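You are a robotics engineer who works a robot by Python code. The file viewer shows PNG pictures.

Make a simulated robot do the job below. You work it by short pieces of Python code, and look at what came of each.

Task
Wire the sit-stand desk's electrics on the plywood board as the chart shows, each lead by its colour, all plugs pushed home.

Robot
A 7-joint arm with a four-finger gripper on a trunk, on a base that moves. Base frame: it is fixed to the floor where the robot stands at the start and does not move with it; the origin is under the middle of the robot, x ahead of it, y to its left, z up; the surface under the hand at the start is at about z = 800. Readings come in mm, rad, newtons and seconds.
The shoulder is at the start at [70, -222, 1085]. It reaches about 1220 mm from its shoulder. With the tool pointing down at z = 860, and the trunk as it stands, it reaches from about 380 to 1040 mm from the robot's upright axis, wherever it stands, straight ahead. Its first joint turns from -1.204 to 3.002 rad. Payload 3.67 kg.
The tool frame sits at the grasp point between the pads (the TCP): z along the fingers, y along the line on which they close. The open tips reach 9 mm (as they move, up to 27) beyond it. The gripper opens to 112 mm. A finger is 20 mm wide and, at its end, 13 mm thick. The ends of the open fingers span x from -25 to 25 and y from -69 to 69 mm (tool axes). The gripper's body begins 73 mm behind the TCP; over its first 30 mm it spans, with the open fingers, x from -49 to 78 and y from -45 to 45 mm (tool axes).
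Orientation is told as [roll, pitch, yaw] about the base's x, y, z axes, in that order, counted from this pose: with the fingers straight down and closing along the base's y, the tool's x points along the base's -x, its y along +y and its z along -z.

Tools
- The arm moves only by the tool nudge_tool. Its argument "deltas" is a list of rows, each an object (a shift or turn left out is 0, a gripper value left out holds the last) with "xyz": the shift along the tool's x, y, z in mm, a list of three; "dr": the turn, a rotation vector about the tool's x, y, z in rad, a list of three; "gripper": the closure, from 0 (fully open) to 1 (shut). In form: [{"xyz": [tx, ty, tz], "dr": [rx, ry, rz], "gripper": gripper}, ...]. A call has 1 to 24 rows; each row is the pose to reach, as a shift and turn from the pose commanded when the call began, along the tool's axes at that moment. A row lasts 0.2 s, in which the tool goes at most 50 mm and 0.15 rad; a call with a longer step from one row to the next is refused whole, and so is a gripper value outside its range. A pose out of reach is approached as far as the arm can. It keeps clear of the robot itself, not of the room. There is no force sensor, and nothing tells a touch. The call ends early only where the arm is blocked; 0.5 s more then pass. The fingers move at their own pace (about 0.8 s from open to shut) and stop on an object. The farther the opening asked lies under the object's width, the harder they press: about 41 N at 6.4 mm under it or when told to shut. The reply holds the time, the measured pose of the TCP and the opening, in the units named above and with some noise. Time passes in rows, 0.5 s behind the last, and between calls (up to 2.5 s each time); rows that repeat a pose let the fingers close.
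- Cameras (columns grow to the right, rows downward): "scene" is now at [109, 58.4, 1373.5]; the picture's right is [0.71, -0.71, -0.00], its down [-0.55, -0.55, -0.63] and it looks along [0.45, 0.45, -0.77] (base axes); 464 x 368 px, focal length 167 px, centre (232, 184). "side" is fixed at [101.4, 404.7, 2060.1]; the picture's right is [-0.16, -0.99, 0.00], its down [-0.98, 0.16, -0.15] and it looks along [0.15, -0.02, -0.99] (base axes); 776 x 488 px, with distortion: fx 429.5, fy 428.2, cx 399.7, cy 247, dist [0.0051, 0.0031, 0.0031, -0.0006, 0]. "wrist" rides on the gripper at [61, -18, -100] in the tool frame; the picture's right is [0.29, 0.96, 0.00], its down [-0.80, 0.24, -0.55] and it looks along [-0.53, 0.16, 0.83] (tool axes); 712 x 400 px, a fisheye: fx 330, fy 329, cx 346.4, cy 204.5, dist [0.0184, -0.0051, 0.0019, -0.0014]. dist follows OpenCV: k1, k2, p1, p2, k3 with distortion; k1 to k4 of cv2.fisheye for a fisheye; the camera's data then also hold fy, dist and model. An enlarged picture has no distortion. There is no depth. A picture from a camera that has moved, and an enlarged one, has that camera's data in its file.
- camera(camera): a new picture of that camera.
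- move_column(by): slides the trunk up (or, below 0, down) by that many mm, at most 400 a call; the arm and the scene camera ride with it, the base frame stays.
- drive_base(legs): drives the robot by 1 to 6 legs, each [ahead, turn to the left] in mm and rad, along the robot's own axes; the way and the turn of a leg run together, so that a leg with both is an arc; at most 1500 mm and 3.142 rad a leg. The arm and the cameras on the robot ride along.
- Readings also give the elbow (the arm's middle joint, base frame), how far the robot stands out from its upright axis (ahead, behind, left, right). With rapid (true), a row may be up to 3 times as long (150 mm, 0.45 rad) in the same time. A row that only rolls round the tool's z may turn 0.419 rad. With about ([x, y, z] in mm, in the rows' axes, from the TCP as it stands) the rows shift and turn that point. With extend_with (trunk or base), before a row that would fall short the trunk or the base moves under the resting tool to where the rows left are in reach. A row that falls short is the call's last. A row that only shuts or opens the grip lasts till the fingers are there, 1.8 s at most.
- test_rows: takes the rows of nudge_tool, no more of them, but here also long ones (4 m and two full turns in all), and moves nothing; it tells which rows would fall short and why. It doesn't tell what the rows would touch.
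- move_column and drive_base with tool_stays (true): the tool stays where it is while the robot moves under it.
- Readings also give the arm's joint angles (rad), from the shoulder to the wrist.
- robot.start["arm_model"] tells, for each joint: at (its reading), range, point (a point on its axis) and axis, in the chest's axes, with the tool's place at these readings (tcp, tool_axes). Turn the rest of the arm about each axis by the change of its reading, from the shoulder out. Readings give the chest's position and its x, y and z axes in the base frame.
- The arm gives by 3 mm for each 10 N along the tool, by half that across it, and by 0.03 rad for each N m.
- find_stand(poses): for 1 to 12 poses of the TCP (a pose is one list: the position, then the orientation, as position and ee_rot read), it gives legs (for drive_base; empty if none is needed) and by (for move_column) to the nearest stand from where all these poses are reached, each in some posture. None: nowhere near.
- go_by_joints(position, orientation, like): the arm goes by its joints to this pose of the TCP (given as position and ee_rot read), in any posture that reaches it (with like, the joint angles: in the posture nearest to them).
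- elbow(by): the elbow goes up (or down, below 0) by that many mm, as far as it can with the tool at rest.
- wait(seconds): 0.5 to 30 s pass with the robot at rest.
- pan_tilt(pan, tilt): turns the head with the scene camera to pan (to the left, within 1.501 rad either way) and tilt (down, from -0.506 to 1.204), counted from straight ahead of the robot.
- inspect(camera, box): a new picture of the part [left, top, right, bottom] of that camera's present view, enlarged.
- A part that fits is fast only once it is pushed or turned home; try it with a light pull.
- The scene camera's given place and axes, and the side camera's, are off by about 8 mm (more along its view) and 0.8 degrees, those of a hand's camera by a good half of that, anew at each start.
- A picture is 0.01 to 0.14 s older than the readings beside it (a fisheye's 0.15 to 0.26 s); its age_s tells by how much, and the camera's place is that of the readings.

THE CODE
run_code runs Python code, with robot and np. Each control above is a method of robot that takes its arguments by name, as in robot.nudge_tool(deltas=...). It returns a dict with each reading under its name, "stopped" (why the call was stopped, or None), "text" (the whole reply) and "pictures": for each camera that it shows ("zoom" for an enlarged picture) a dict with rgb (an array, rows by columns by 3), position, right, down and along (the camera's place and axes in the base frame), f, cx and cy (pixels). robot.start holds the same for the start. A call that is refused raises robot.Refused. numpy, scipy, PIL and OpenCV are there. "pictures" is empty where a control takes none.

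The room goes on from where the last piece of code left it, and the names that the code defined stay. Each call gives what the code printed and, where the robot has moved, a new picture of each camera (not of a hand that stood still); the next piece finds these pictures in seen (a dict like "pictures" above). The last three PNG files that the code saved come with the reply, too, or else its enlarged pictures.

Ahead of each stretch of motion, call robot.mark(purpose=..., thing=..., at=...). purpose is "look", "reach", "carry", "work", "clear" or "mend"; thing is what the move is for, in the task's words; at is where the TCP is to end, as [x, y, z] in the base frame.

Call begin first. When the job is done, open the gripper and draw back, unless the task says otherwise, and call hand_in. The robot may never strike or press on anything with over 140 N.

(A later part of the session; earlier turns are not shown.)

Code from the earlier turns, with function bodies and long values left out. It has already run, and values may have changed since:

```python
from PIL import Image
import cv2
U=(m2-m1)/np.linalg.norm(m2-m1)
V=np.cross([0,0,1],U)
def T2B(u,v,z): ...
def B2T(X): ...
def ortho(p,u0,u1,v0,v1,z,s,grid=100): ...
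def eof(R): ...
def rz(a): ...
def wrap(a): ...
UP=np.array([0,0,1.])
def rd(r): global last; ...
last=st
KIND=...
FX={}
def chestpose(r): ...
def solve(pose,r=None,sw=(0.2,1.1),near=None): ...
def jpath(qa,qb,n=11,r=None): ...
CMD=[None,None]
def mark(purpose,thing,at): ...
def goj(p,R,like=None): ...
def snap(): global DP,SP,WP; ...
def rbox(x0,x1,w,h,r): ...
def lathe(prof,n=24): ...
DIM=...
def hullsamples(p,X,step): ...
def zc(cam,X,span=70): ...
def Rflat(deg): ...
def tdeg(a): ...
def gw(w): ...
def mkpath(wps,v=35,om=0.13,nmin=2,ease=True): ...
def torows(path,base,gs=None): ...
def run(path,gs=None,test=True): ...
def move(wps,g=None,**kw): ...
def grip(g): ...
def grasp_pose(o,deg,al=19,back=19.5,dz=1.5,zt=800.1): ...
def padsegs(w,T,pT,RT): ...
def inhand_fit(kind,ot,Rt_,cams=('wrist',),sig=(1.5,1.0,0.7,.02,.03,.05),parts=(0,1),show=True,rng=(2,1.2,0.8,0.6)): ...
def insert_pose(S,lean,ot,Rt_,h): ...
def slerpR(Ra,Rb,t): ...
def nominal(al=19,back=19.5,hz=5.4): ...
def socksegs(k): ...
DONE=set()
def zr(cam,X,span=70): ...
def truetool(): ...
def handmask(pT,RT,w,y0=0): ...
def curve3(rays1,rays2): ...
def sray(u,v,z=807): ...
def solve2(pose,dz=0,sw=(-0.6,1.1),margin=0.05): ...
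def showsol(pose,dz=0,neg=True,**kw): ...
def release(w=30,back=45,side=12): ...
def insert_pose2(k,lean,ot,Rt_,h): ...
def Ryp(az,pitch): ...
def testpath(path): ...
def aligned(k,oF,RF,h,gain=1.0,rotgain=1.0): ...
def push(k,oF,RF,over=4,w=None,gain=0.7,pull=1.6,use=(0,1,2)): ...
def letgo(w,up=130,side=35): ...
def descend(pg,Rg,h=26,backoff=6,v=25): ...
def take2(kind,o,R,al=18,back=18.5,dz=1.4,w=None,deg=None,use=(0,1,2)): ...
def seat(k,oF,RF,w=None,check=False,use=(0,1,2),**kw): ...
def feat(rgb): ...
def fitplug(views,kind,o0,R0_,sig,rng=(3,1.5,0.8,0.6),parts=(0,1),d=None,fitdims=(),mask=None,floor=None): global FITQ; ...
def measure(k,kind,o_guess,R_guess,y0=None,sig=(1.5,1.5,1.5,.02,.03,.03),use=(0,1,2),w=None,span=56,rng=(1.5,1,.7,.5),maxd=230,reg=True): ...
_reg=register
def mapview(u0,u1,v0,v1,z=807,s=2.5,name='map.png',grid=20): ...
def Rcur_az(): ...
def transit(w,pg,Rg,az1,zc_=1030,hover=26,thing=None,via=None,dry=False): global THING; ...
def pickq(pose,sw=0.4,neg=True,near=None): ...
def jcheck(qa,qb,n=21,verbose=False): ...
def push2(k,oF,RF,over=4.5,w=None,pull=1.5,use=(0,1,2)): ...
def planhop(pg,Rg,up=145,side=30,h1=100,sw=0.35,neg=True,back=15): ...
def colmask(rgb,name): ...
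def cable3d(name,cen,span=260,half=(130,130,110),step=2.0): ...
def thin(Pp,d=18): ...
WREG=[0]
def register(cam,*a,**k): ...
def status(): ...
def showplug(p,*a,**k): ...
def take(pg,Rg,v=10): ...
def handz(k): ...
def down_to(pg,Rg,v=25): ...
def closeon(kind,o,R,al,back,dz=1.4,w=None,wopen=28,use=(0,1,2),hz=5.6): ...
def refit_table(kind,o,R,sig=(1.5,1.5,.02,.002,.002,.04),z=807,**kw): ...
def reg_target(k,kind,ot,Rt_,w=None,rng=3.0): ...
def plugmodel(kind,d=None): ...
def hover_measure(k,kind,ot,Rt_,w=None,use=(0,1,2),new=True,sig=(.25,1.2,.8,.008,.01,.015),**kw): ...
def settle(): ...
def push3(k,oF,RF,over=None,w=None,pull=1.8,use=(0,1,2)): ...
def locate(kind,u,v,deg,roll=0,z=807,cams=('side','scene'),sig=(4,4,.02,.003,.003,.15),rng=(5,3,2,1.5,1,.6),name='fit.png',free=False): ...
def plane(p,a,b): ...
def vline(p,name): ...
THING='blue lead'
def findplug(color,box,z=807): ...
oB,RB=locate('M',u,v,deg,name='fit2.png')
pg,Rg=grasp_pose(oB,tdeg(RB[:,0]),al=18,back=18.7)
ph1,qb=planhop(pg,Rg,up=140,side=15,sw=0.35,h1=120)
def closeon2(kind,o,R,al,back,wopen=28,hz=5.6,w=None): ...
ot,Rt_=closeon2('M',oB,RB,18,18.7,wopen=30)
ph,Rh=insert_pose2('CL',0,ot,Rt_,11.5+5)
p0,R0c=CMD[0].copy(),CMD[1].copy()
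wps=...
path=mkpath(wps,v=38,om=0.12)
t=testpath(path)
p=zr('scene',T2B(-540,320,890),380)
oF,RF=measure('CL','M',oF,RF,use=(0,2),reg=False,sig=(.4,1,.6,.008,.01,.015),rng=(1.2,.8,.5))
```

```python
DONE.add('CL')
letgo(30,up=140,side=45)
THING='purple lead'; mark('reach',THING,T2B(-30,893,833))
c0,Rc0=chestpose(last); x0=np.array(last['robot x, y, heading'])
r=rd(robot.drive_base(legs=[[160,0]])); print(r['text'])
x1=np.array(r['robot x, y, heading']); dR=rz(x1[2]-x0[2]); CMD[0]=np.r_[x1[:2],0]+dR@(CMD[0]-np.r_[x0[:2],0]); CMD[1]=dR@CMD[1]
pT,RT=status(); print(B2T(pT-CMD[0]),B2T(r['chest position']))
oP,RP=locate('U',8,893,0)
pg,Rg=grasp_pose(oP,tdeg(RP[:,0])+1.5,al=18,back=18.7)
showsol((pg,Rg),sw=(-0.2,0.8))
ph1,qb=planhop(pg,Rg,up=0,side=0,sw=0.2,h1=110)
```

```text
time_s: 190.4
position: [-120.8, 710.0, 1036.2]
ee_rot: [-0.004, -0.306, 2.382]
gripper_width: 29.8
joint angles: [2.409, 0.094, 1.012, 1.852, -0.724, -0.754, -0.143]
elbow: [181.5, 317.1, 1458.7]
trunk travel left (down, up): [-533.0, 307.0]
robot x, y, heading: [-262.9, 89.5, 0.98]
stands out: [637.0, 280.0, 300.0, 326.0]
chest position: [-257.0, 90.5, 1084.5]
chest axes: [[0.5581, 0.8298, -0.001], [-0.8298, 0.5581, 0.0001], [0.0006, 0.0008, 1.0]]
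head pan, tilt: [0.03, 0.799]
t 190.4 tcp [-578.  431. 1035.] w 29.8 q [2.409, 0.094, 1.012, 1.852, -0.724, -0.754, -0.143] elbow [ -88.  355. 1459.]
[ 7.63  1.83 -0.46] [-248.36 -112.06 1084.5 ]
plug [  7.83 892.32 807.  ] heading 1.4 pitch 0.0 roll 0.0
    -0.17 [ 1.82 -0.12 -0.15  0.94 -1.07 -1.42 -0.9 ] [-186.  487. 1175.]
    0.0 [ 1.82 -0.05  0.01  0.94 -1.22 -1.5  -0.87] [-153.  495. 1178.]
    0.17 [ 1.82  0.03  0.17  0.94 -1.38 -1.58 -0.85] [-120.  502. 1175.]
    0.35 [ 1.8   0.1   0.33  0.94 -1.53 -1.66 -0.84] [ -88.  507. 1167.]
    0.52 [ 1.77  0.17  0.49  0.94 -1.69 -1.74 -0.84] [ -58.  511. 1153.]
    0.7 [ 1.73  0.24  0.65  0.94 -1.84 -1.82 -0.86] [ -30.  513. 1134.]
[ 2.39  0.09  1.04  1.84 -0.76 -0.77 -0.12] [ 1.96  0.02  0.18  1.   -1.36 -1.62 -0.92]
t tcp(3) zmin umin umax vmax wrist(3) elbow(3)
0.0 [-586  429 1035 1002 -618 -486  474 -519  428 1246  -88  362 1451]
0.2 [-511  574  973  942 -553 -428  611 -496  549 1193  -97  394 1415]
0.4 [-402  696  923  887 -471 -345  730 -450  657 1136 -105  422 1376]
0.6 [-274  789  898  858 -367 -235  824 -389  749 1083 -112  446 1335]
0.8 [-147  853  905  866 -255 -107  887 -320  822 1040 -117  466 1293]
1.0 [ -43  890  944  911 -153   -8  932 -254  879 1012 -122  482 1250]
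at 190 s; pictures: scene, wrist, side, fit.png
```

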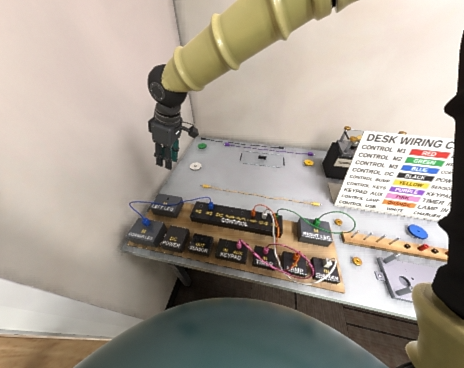

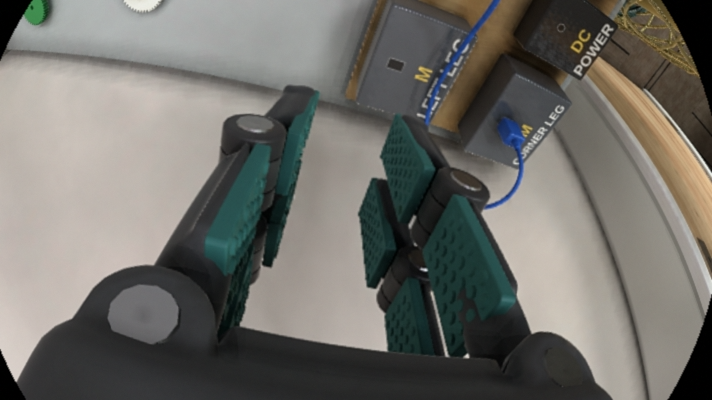

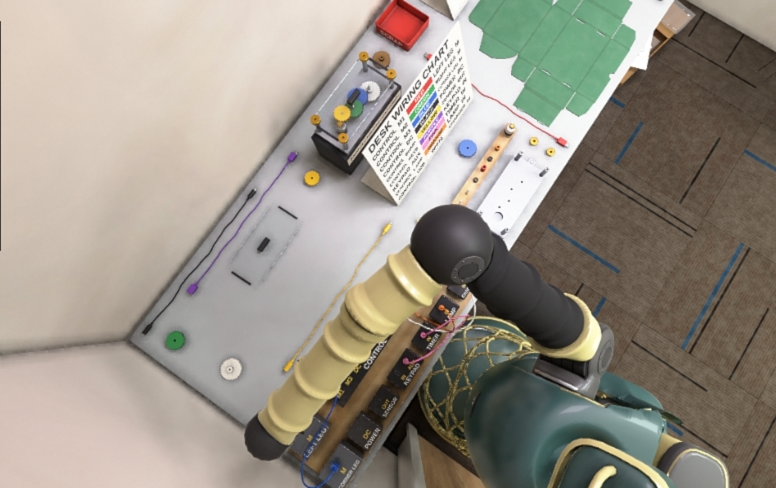

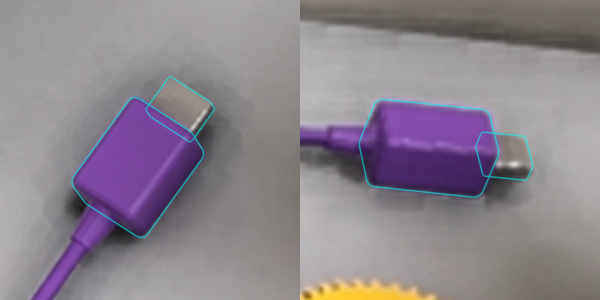

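```python
ob=_reg('scene',FX['DC'],maxd=300); ob=_reg('wrist',FX['LL'],maxd=300,rng=6)
ph1=pg+UP*130-U*15-V*10; qb=pickq((ph1,Rg),0.2)
mark('reach',THING,pg); goj(ph1,Rg,qb)
a=Rg[:,2].copy(); a[2]=0; a/=np.linalg.norm(a)
move([(pg+UP*22-a*5,Rg)],v=25); settle(); status()
o2,R2=refit_table('U',oP,RP,w=30,use=(0,))
```

```text
reg scene ['M1', 'DC', 'BUMP', 'KEYS', 'LL', 'PW', 'SE', 'KI'] shift [-0.03 -0.18 -0.04] rms mm 0.03
 reg wrist ['LL', 'PW'] shift [ 0.36 -1.27  1.63] rms mm 0.03
t 195.2 tcp [-33. 890. 854.] w 29.8 q [1.847, 0.03, 0.183, 0.955, -1.384, -1.593, -0.862] elbow [-117.  496. 1190.]
plug [  8.93 891.44 807.  ] heading -0.0 pitch -0.0 moved [ 1.08 -0.91 -0.  ] true-cmd [-0.33 -0.38 -0.34] reg 0
at 195 s; pictures: scene, wrist, side, fit.png
```

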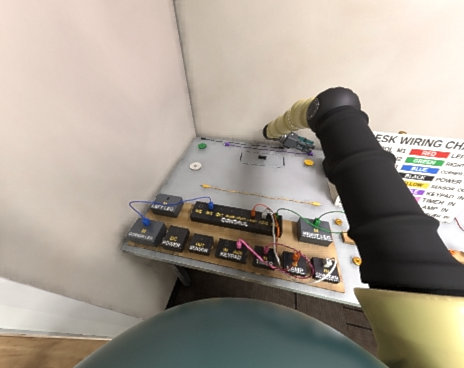

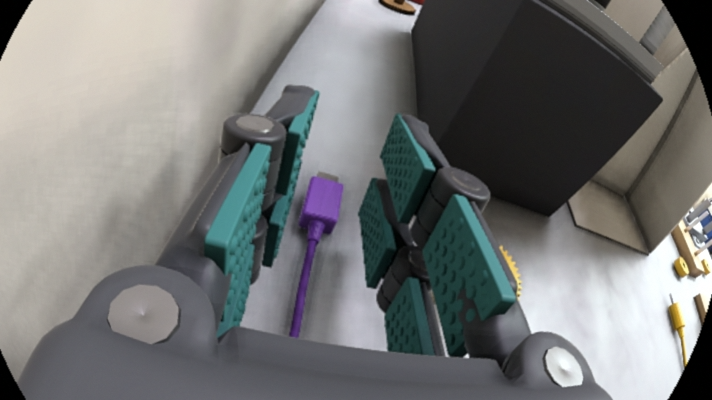

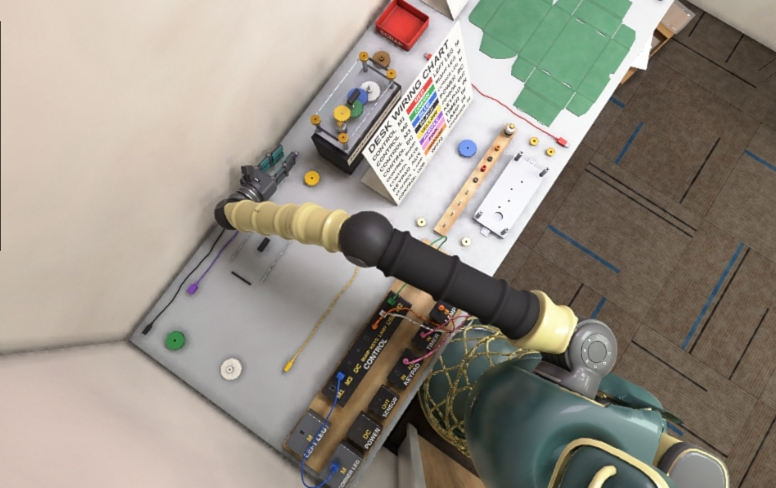

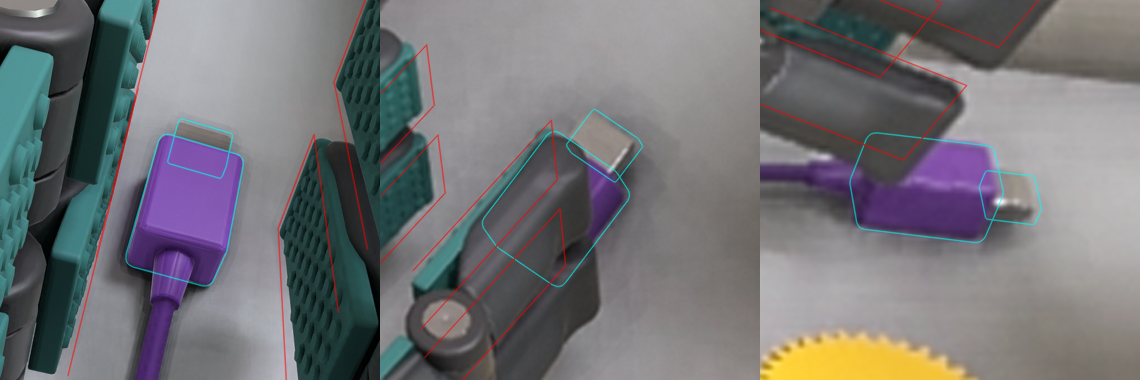

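```python
pg,Rg=grasp_pose((oP+o2)/2,1.8,al=18,back=18.7)
mark('reach',THING,pg); run([(pg+UP*11-a*2,Rg),(pg+UP*3,Rg),(pg,Rg)])
ot,Rt_=closeon2('U',o2,R2,18,18.7,wopen=30)
ph,Rh=insert_pose2('KEYS',180,ot,Rt_,9+6)
p0,R0c=CMD[0].copy(),CMD[1].copy()
wps=[(p0+UP*45-V*4,R0c),(T2B(-125,855,1040),Ryp(-5,42)),(T2B(-230,760,1140),Ryp(-35,72)),(T2B(-345,640,1150),Ryp(-90,92)),(T2B(-350,490,1050),Ryp(-155,104)),(ph+UP*45+V*15-U*8,Ryp(-178,108)),(ph,Rh)]
path=mkpath(wps,v=34,om=0.14); t=testpath(path); print(len(path),t)
for p_,R_ in path[::3]:
    S=solve2((p_,R_),sw=(-0.3,0.5)); S=[s for s in S if s[1][5]<0]
    print(B2T(p_).round(),'wrist',B2T(p_-R_[:,2]*221).round(), S[len(S)//2][1] if S else None)
```

```text
plug [  8.67 891.79 807.  ] heading -0.1 pitch -0.0 moved [-0.26  0.35 -0.  ] true-cmd [-0.24  0.35 -0.64] reg 0
offset in grip (along, across, up) [ 0.51 -0.51  0.43] yaw 2.1
t 197.5 tcp [-27. 891. 833.] w 18.6 q [1.805, 0.03, 0.175, 0.916, -1.372, -1.593, -0.859] elbow [-119.  501. 1171.]
36 every row is in reach
[-28. 890. 850.] wrist [-238.  883.  918.] [ 1.83  0.03  0.17  0.94 -1.37 -1.6  -0.86]
[-49. 878. 944.] wrist [-246.  880. 1044.] [ 2.    0.03  0.18  1.01 -1.21 -1.58 -0.92]
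[-108.  862. 1020.] wrist [-281.  873. 1158.] [ 2.12 -0.    0.21  0.99 -0.98 -1.61 -0.97]
[-166.  825. 1090.] wrist [-293.  857. 1267.] [ 2.23 -0.01  0.23  0.97 -0.69 -1.66 -0.84]
[-222.  768. 1138.] wrist [-288.  807. 1345.] [ 2.39  0.    0.24  1.1  -0.38 -1.59 -0.58]
[-280.  718. 1146.] wrist [-312.  748. 1362.] [ 2.5  -0.    0.28  1.27 -0.25 -1.44 -0.16]
[-331.  671. 1149.] wrist [-341.  681. 1370.] [ 2.6  -0.01  0.34  1.43 -0.19 -1.26  0.3 ]
[-346.  622. 1148.] wrist [-351.  610. 1368.] [ 2.71 -0.    0.39  1.61 -0.23 -1.1   0.78]
[-349.  571. 1121.] wrist [-370.  549. 1339.] [ 2.76 -0.01  0.46  1.76 -0.35 -1.03  1.32]
[-350.  517. 1075.] wrist [-389.  493. 1291.] [ 2.77 -0.02  0.52  1.9  -0.46 -0.98  1.88]
[-350.  454. 1013.] wrist [-407.  439. 1226.] [ 2.74 -0.06  0.58  2.02 -0.51 -0.95  2.38]
[-347.  402.  930.] wrist [-415.  400. 1141.] [ 2.66 -0.12  0.6   2.12 -0.54 -0.86  2.75]
at 198 s; pictures: scene, wrist, side, fit.png
```

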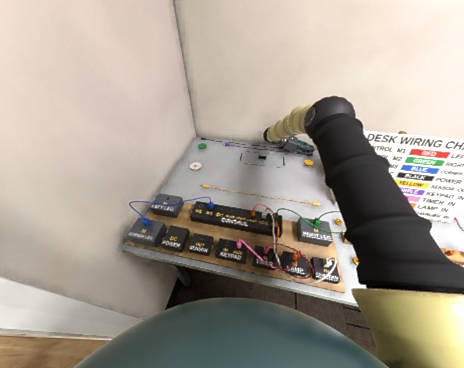

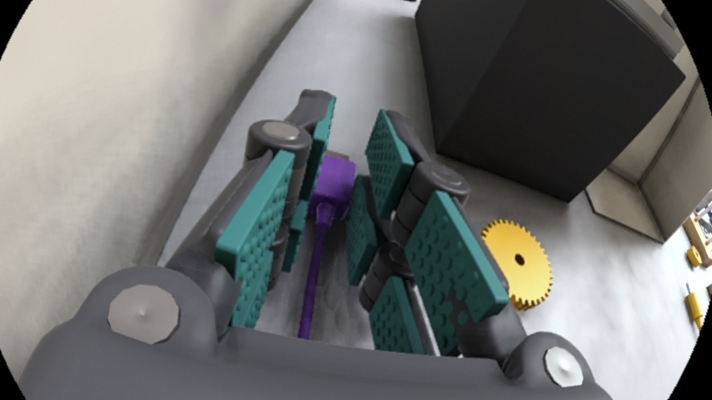

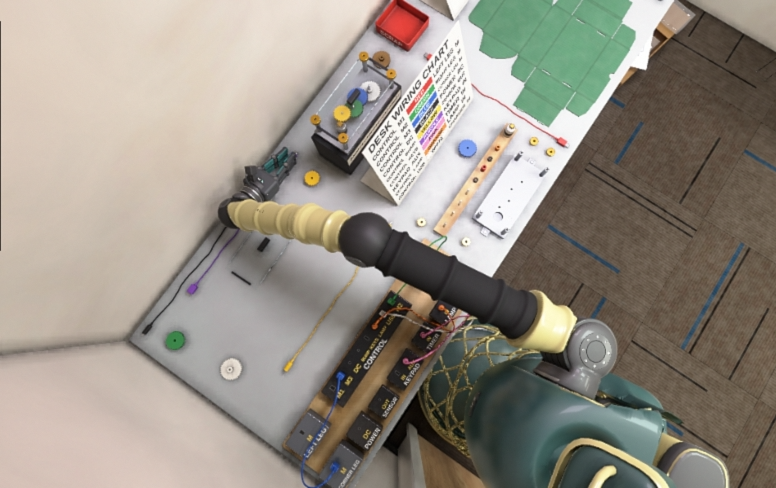

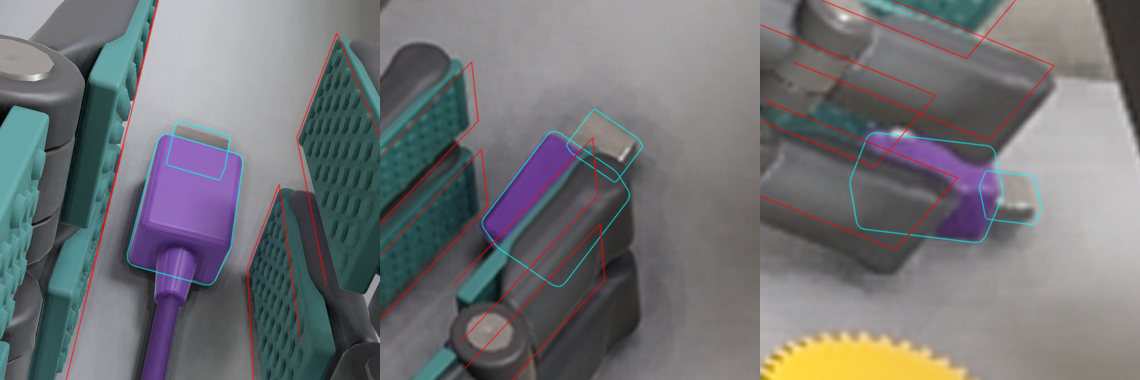

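```python
mark('carry',THING,ph-UP*15)
run(path[:20],test=False); status()
mapview(-720,-120,620,960,s=1.5,grid=50)
```

```text
t 202.0 tcp [-341.  656. 1150.] w 18.1 q [2.574, 0.124, 0.541, 1.496, -0.415, -1.237, 0.62] elbow [ -47.  301. 1505.]
at 202 s; pictures: scene, wrist, side, map.png
```

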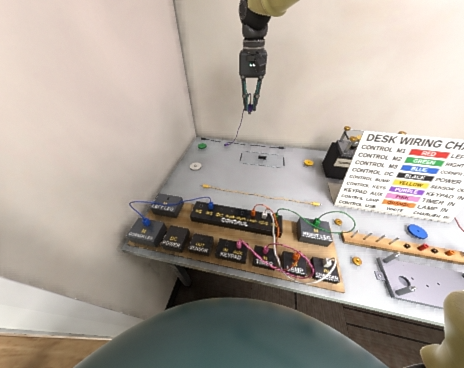

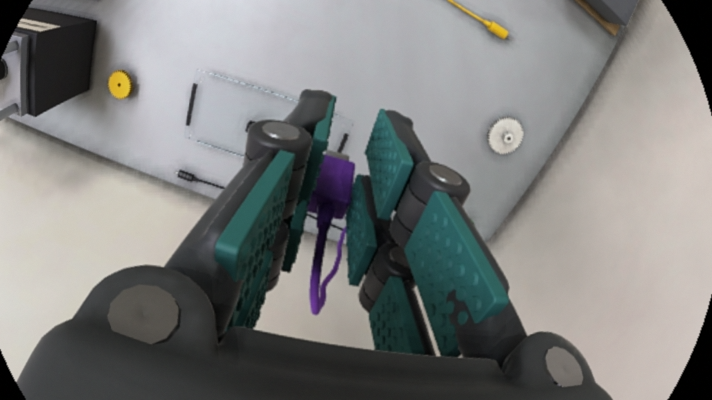

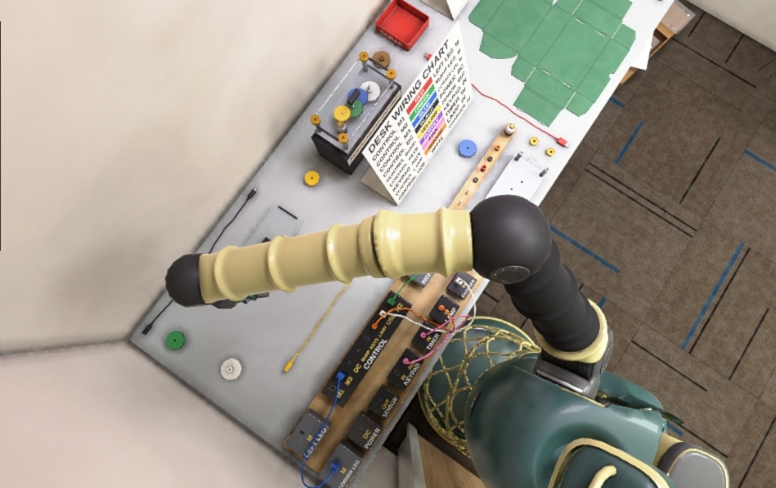

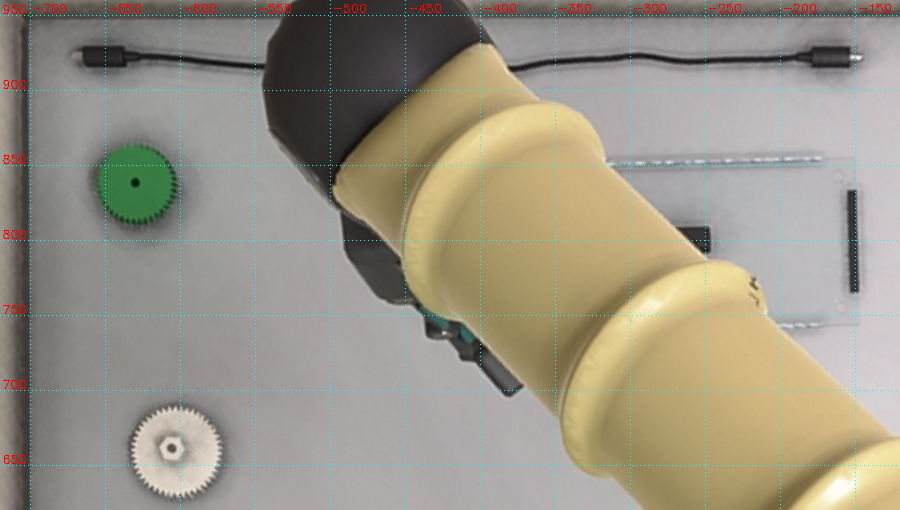

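```python
run(path[20:]); settle()
oF,RF=hover_measure('KEYS','U',ot,Rt_)
p=zr('scene',T2B(-430,760,810),260); Image.fromarray(cv2.resize(p['rgb'],None,fx=1.3,fy=1.3)).save('ov.png')
```

```text
t 206.4 tcp [-342.  393.  900.] w 18.1 q [2.69, -0.253, 0.525, 2.149, -0.386, -0.731, 2.635] elbow [-229.  211. 1520.]
target outline: points 27 offset [0.08 0.03] sockets 2
nominal [-1.36  0.22 14.48]
face [-1.29  0.78 13.94] tip [-1.17  0.83  4.94] lean deg(u,v) [0.73 0.33] yaw 180.5 in tool [-13.72   0.55  43.34] true-cmd [-1.37 -0.01 -0.53]
at 206 s; pictures: scene, wrist, side, fit.png, ov.png
```

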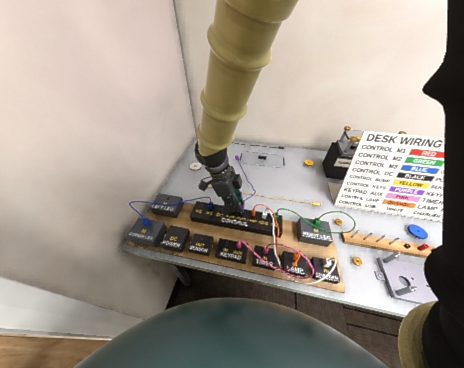

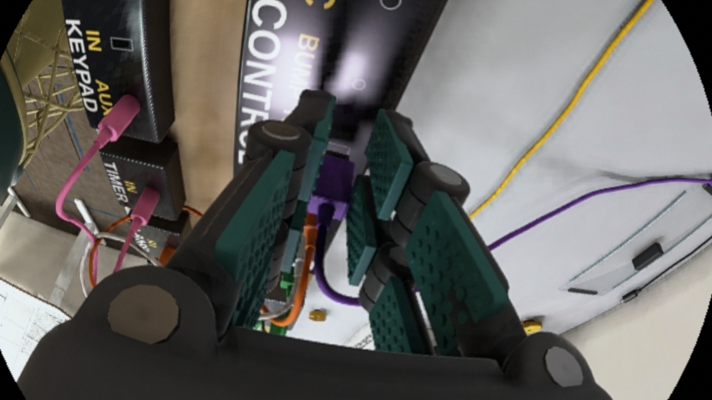

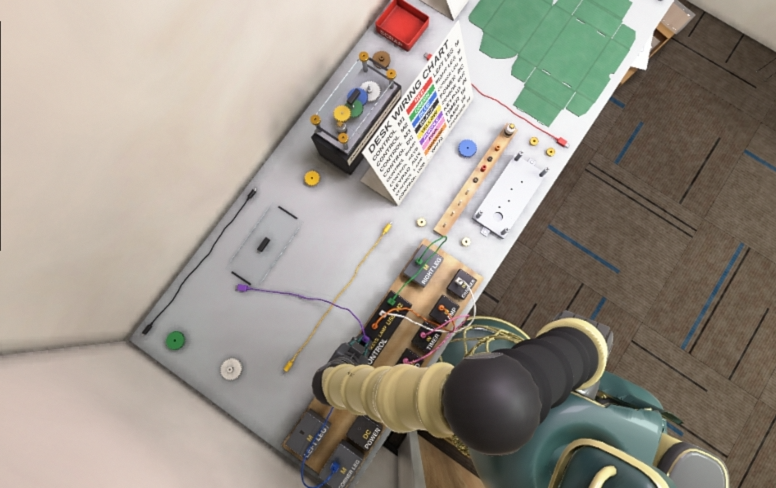

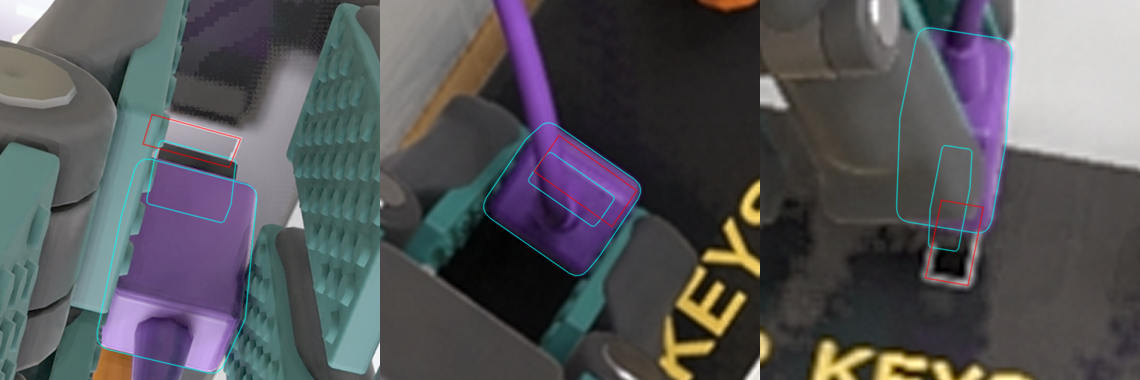

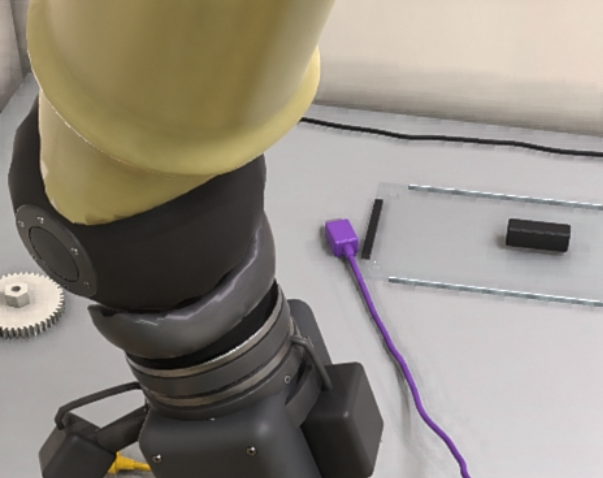

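```python
u,v,deg=findplug('purple',(-470,-350,700,840))
oP,RP=locate('U',u,v,deg,name='fit2.png')
a=zr('side',T2B(-390,775,805),120); b=zr('scene',T2B(-390,775,805),120)
im1=ortho(a,-440,-340,715,835,802,4.5,grid=20); im2=ortho(b,-440,-340,715,835,802,4.5,grid=20)
Image.fromarray(np.hstack([im1,im2])).save('map.png')
```

```text
rough -404 771 117 half width 9.17877987534291
plug [-410.11  783.16  807.  ] heading 117.3 pitch -0.0 roll -0.0
at 206 s; pictures: fit2.png, map.png
```

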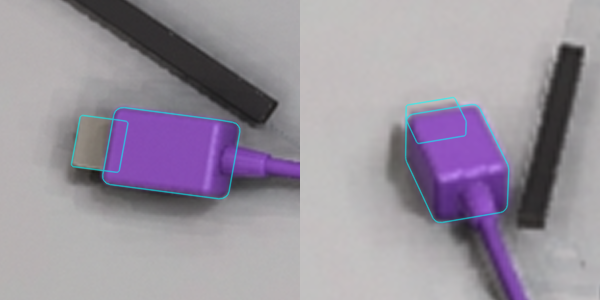

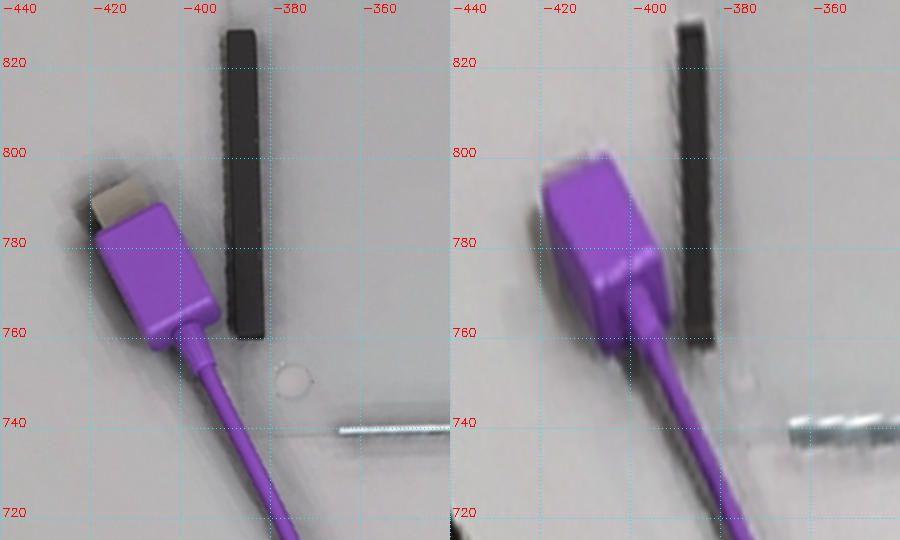

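```python
oS,RS=push3('KEYS',oF,RF)
oP,RP=locate('U',-410,783,117,name='fit2.png')
pg,Rg=grasp_pose(oP,tdeg(RP[:,0]),al=18,back=13,dz=5.6)
showsol((pg,Rg),neg=None,sw=(0,1.1))
ph1,qb=planhop(pg,Rg,up=130,side=20,sw=0.6,h1=110,neg=False,back=5)
print(thin(cable3d('purple',T2B(-330,560,860),span=420,half=(90,190,90),step=2.5),30))
```

```text
pushed 5.5: hand held back by 4.9 face by hand -0.3 sockets 1 w 18.1 t 208.0
face [ 0.16 -0.01 -0.11] tip [ 0.28  0.01 -9.1 ] lean deg(u,v) [0.76 0.14] yaw 180.3 in tool [-13.14   0.96  42.92] true-cmd [-0.81 -0.15  4.33]
pulled: hand held back by -1.4 face by hand -0.1 sockets 2 w 18.1 t 208.8
face [ 0.31 -0.09 -0.28] tip [ 0.34 -0.07 -9.28] lean deg(u,v) [0.2  0.15] yaw 180.3 in tool [-13.56   0.24  43.5 ] true-cmd [-0.6   0.41 -1.98]
plug [-410.12  783.11  807.  ] heading 117.4 pitch -0.0 roll -0.0
    0.35 [ 2.13  0.06  0.36  1.87 -0.05  0.93  2.8 ] [-104.  451. 1330.]
    0.52 [ 2.07  0.18  0.48  1.87 -0.04  0.92  2.62] [ -46.  468. 1303.]
    0.7 [ 2.    0.3   0.61  1.87 -0.02  0.92  2.44] [   7.  481. 1267.]
    0.87 [ 1.91  0.4   0.75  1.87 -0.01  0.92  2.26] [  55.  488. 1222.]
    1.05 [1.8  0.49 0.91 1.87 0.01 0.92 2.07] [  96.  490. 1170.]
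[ 2.77 -0.07  0.65  2.08 -0.44 -1.01  2.69] [2.25 0.22 0.51 1.94 0.07 0.82 2.56]
t tcp(3) zmin umin umax vmax wrist(3) elbow(3)
0.0 [-359  392 1017  984 -459 -327  438 -425  393 1229 -136  195 1557]
0.2 [-427  438  980  951 -498 -369  485 -407  435 1201 -114  249 1535]
0.4 [-479  502  967  931 -519 -394  544 -385  474 1166  -91  300 1505]
0.6 [-495  585  965  927 -542 -402  629 -359  510 1123  -68  346 1469]
0.8 [-467  674  961  926 -513 -376  721 -330  540 1072  -44  387 1428]
1.0 [-394  752  948  916 -436 -316  795 -297  565 1016  -19  422 1383]
[[-391.  744.  823.]
 [-384.  733.  805.]
 [-373.  710.  805.]
 [-358.  682.  804.]
 [-342.  653.  804.]
 [-328.  624.  806.]
 [-318.  600.  810.]
 [-309.  392.  888.]
 [-308.  396.  851.]
 [-309.  403.  827.]
 [-302.  573.  819.]
 [-299.  396.  918.]
 [-287.  419.  903.]
 [-289.  541.  832.]
 [-284.  518.  845.]
 [-282.  499.  815.]
 [-279.  425.  938.]
 [-276.  445.  894.]
 [-275.  484.  856.]
 [-276.  436.  921.]
 [-273.  465.  879.]]
at 209 s; pictures: scene, wrist, side, fit.png, fit2.png
```

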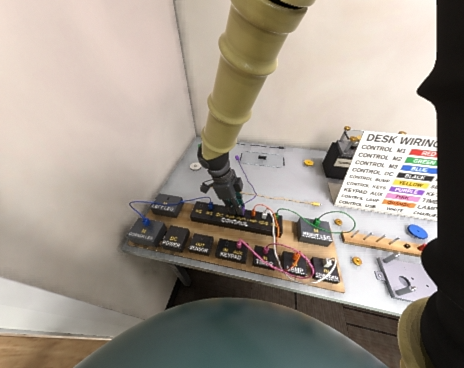

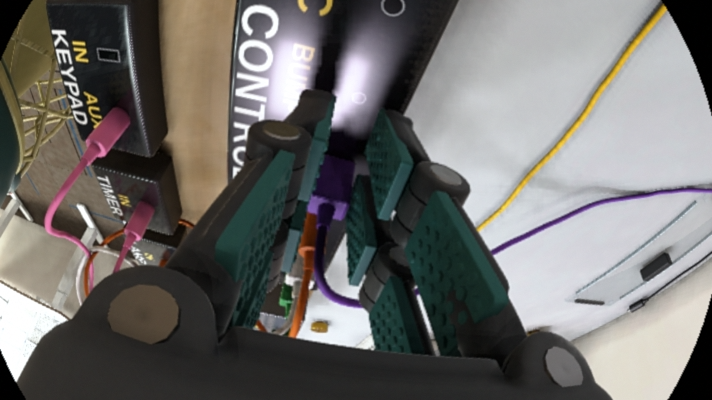

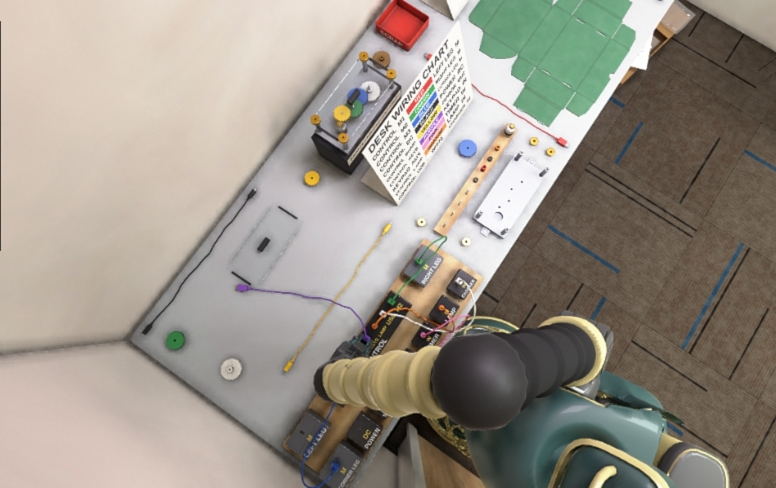

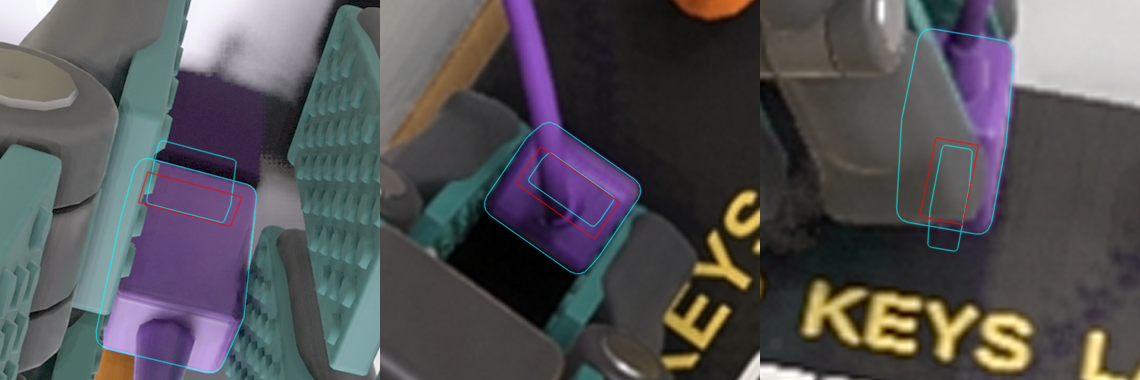

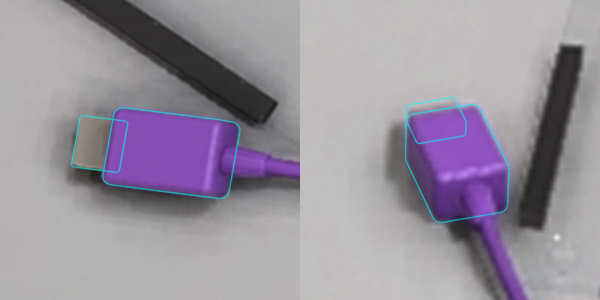

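```python
DONE.add('KEYS')
letgo(28,up=135,side=20)
mark('reach',THING,pg); goj(ph1,Rg,qb); down_to(pg,Rg)
ot,Rt_=closeon2('U',oP,RP,18,13,wopen=28,hz=1.4)
ph,Rh=insert_pose2('KI',180,ot,Rt_,9+6)
p0,R0c=CMD[0].copy(),CMD[1].copy()
wps=[(p0+UP*45,R0c),(T2B(-385,640,1010),Ryp(135,45)),(T2B(-375,470,1110),Ryp(162,80)),(T2B(-375,305,1055),Ryp(178,103)),(ph+UP*45-U*8+V*3,Ryp(180,108)),(ph,Rh)]
path=mkpath(wps,v=36,om=0.12); t=testpath(path); print(len(path),t)
assert t.startswith('every')
mark('carry',THING,ph-UP*15)
run(path); settle()
oF,RF=hover_measure('KI','U',ot,Rt_)
p=zr('scene',T2B(-340,320,890),330); Image.fromarray(cv2.resize(p['rgb'],None,fx=1.4,fy=1.4)).save('ov.png')
```

```text
t 216.2 tcp [-397.  756.  838.] w 28.1 q [2.033, 0.239, 0.546, 1.864, -0.03, 0.92, 2.525] elbow [ -16.  474. 1288.]
plug [-408.61  781.89  807.  ] heading 117.2 pitch -0.0 moved [-1.78 -0.78 -0.  ] true-cmd [-0.36 -0.15  0.44] reg 0
offset in grip (along, across, up) [-1.79 -1.2  -0.52] yaw 0.2
t 217.3 tcp [-397.  756.  838.] w 18.2 q [2.035, 0.241, 0.546, 1.868, -0.03, 0.922, 2.525] elbow [ -16.  474. 1288.]
25 every row is in reach
t 225.1 tcp [-376.  270.  885.] w 18.2 q [2.702, -0.253, 0.782, 2.279, -0.49, -0.707, 2.99] elbow [-233.  198. 1525.]
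target outline: points 45 offset [0.12 0.06] sockets 3
nominal [-0.92 -0.04 15.27]
face [-0.13 -0.06 15.51] tip [-0.09  0.04  6.52] lean deg(u,v) [0.25 0.63] yaw 180.0 in tool [-20.5   -0.02  38.35] true-cmd [-0.82 -0.09  0.37]
at 225 s; pictures: scene, wrist, side, fit.png, ov.png
```

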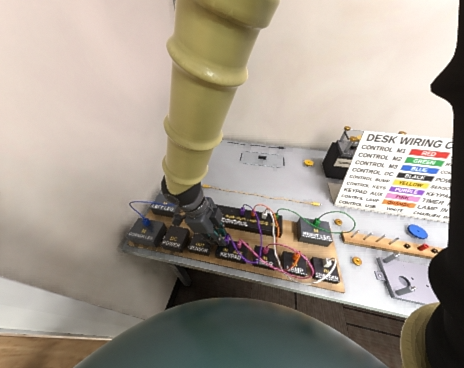

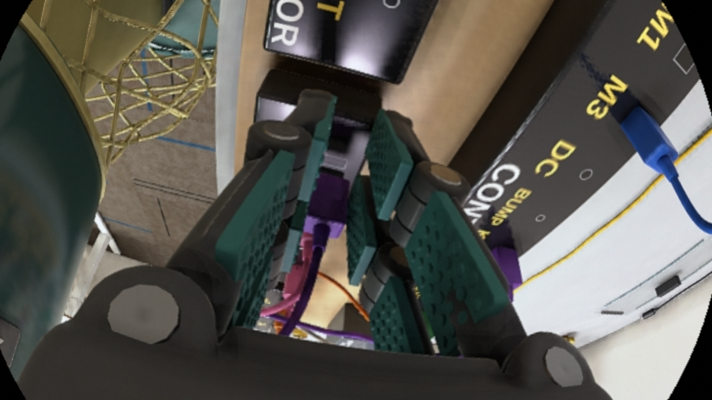

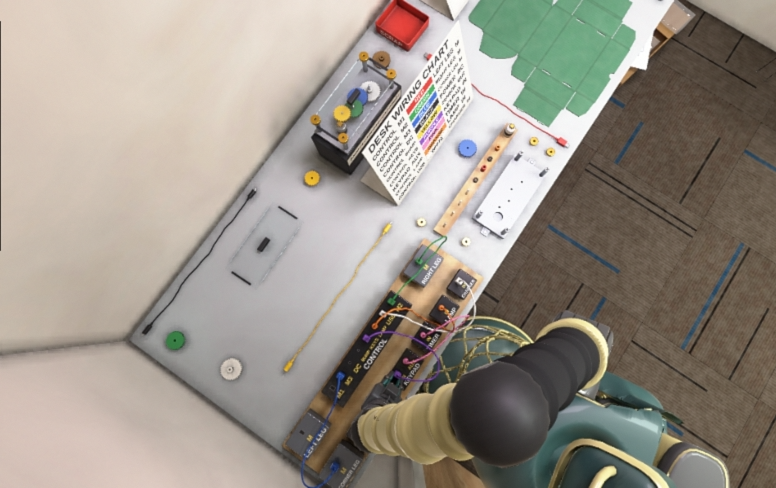

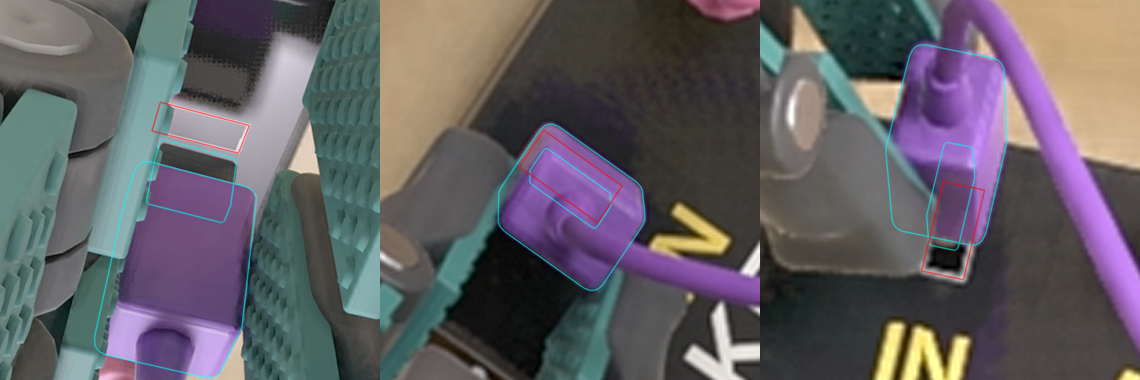

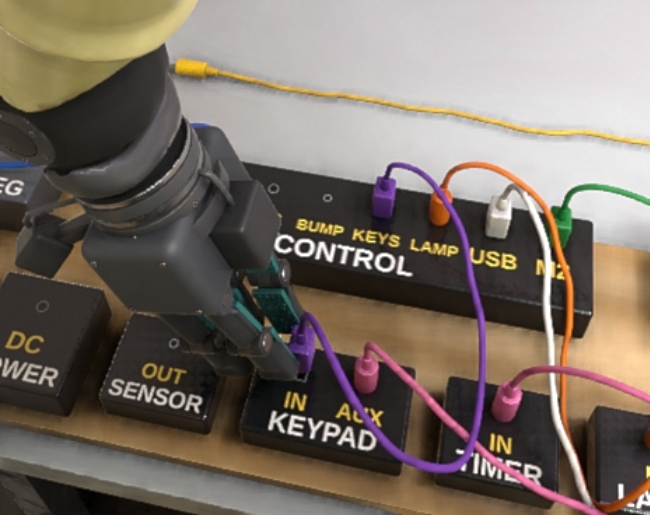

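```python
print(testpath([(CMD[0]-UP*10,CMD[1]),(CMD[0]-UP*22,CMD[1])]))
oS,RS=push3('KI',oF,RF)
u,v,deg=findplug('yellow',(-580,-440,480,580)); oYL,RYL=locate('J',u,v,deg,name='fit2.png',cams=('side',))
u,v,deg=findplug('yellow',(-100,30,480,580)); oYR,RYR=locate('J',u,v,deg,name='fit3.png')
```

```text
would fall short: row 1, 2 (row 1: the arm would meet the robot's body; short by 10.0 mm and 0.0 rad; another posture of the arm reaches the last pose; with extend_with the robot looks for a place from which the rows are in reach)
pushed 5.5: hand held back by 13.6 face by hand 8.4 sockets 3 w 18.2 t 226.1
face [0.38 0.14 8.18] tip [ 0.42  0.18 -0.82] lean deg(u,v) [0.25 0.27] yaw 180.1 in tool [-20.5    0.02  38.59] true-cmd [-0.74  0.24 14.01]
NOT SEATED
rough -506 531 180 half width 7.0
plug [-519.33  531.23  807.  ] heading 179.4 pitch 0.0 roll 0.0
rough -28 529 -2 half width 6.5
plug [-12.78 528.86 807.  ] heading 1.0 pitch 0.0 roll 0.0
at 226 s; pictures: scene, wrist, side, fit.png, fit2.png, fit3.png
```

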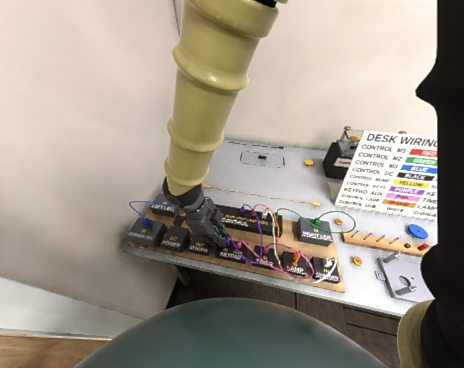

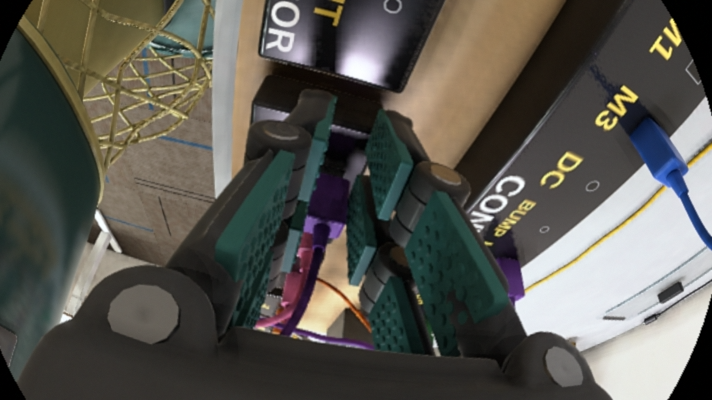

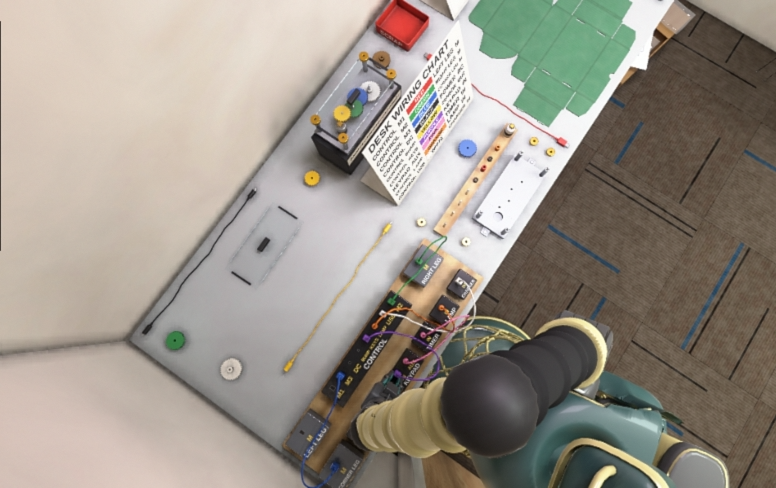

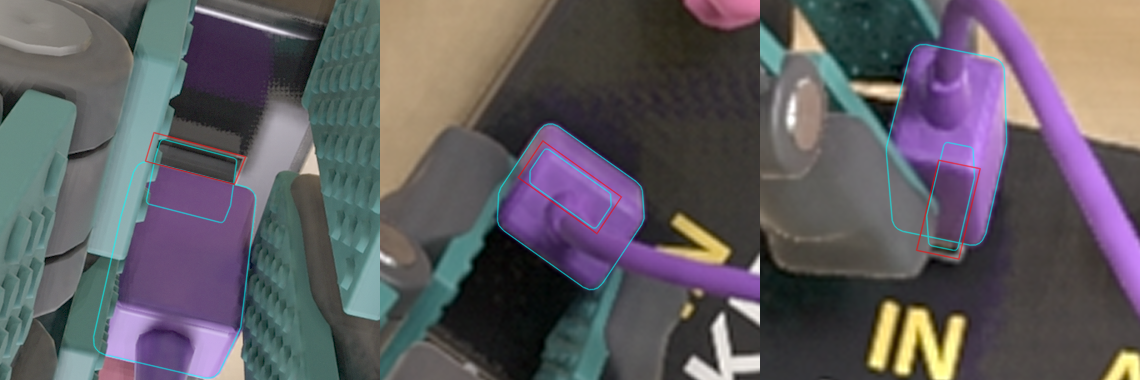

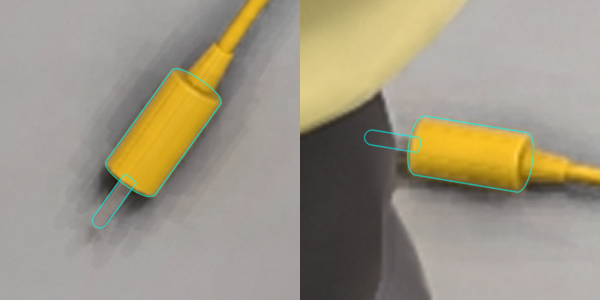

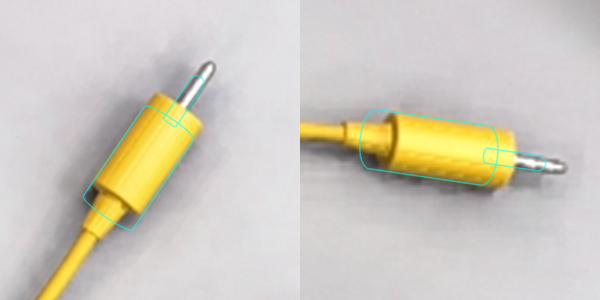

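```python
print(last['text'])
pT,RT=truetool()
for dz in(0,60,120,-60):
    print('dz',dz); showsol((pT-UP*14,RT),dz,sw=(-0.2,0.4),margin=0.0)
print(robot.test_rows(deltas=[{'xyz':[0,0,0]}])['text'])
print(robot.find_stand(poses=[list(map(float,np.r_[pT-UP*14,eof(RT)]))])['text'])
```

```text
time_s: 226.1
position: [-84.3, 452.6, 877.0]
ee_rot: [-0.007, -0.317, -0.76]
gripper_width: 18.2
joint angles: [2.674, -0.248, 0.78, 2.276, -0.517, -0.71, 3.012]
elbow: [-21.6, 314.6, 1517.7]
out of reach, approached as far as the arm can: row 4 (row 4: the arm would meet the robot's body; short by 6.0 mm and 0.0 rad)
joints allow a turn about the tool's z of: [0.0, -6.283]
trunk travel left (down, up): [-533.0, 307.0]
robot x, y, heading: [-262.9, 89.5, 0.98]
stands out: [469.0, 280.0, 300.0, 303.0]
chest position: [-255.6, 88.9, 1084.0]
chest axes: [[0.558, 0.8298, -0.0002], [-0.8298, 0.558, 0.0003], [0.0003, 0.0, 1.0]]
head pan, tilt: [0.03, 0.799]
dz 0
    0.0 [ 2.75 -0.37  0.72  2.27 -0.3  -0.63  2.8 ] [-283.  161. 1513.]
dz 60
    0.35 [ 2.43 -0.23  0.78  2.26 -0.86 -0.71 -2.95] [-239.  311. 1507.]
dz 120
    0.35 [ 2.33 -0.3   0.72  2.23 -0.98 -0.64 -2.84] [-276.  335. 1520.]
dz -60
    0.0 [ 2.85 -0.29  0.76  2.26 -0.25 -0.75  2.75] [-239.  131. 1486.]
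    0.17 [ 2.73 -0.18  0.81  2.26 -0.47 -0.81  2.97] [-197.  194. 1479.]
every row is in reach
legs: []
by: 0.0
at 226 s; pictures: scene, wrist, side
```

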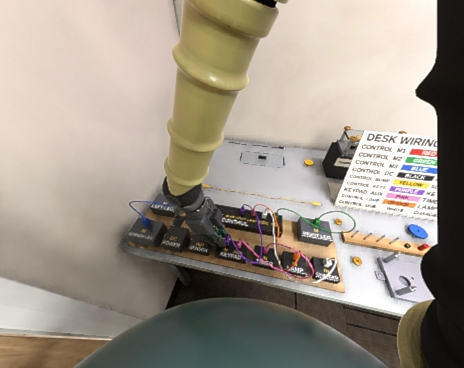

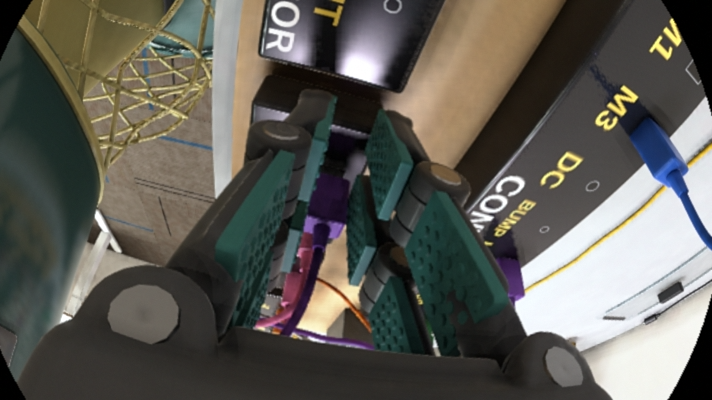

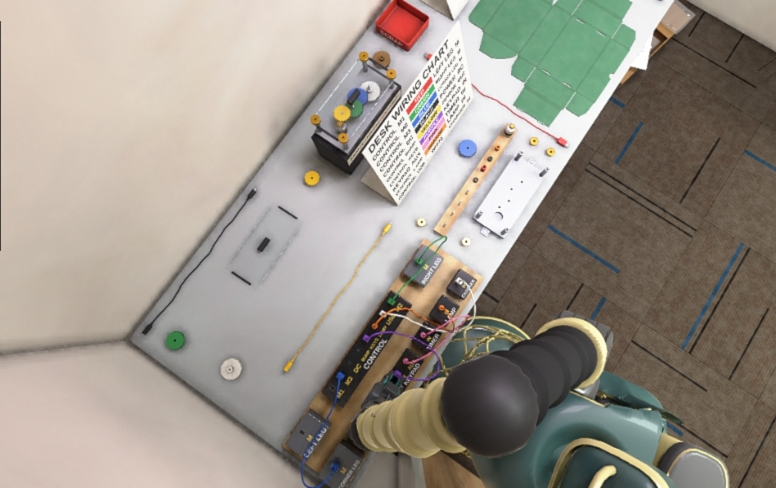

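```python
CMD[0]=pT-T2B(-0.8,0.1,0.37); otm=RT.T@(oS-pT)
def look(k,RP,tag,use=(0,1,2),w=None):
    snap()
    for c in('wrist','scene','side'): register(c,FX[k],maxd=260,minfrac=0.8)
    pT,RT=truetool(); gz=(pT+RT@otm-FX[k])[2]
    print(tag,'true-cmd z',round((pT-CMD[0])[2],1),'face by hand',round(gz,1),'sockets',WREG[0],'chest z',last['chest position'][2])
    return measure(k,KIND[k],FX[k]+UP*max(0.2,gz),RP,sig=(1,.3,.3,.01,.01,.01),rng=(2,1.5,1,.6),w=w,use=use,reg=False)
mark('work',THING,CMD[0]-UP*8.2)
r=rd(robot.move_column(by=-14)); CMD[0]=CMD[0]-UP*14; settle()
oS,RS=look('KI',RS,'pushed')
if oS[2]-FX['KI'][2]<0.8:
    lag=(truetool()[0]-CMD[0])[2]-0.37; up=lag+1.8
    run([(CMD[0]+UP*up/2,CMD[1]),(CMD[0]+UP*up,CMD[1]),(CMD[0]+UP*up,CMD[1])])
    oS,RS=look('KI',RS,'pulled')
```

```text
pushed true-cmd z 5.0 face by hand -0.8 sockets 3 chest z 1071.4
face [ 0.15 -0.08 -0.19] tip [ 0.39 -0.03 -9.19] lean deg(u,v) [1.49 0.35] yaw 179.9 in tool [-20.49   0.05  37.94] true-cmd [-1.2  -0.27  4.97]
pulled true-cmd z -0.9 face by hand -0.7 sockets 3 chest z 1070.6
face [ 0.27 -0.11 -0.18] tip [ 0.45 -0.04 -9.17] lean deg(u,v) [1.21 0.44] yaw 179.8 in tool [-20.64   0.1   38.12] true-cmd [-0.89 -0.32 -0.87]
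at 228 s; pictures: scene, wrist, side, fit.png
```

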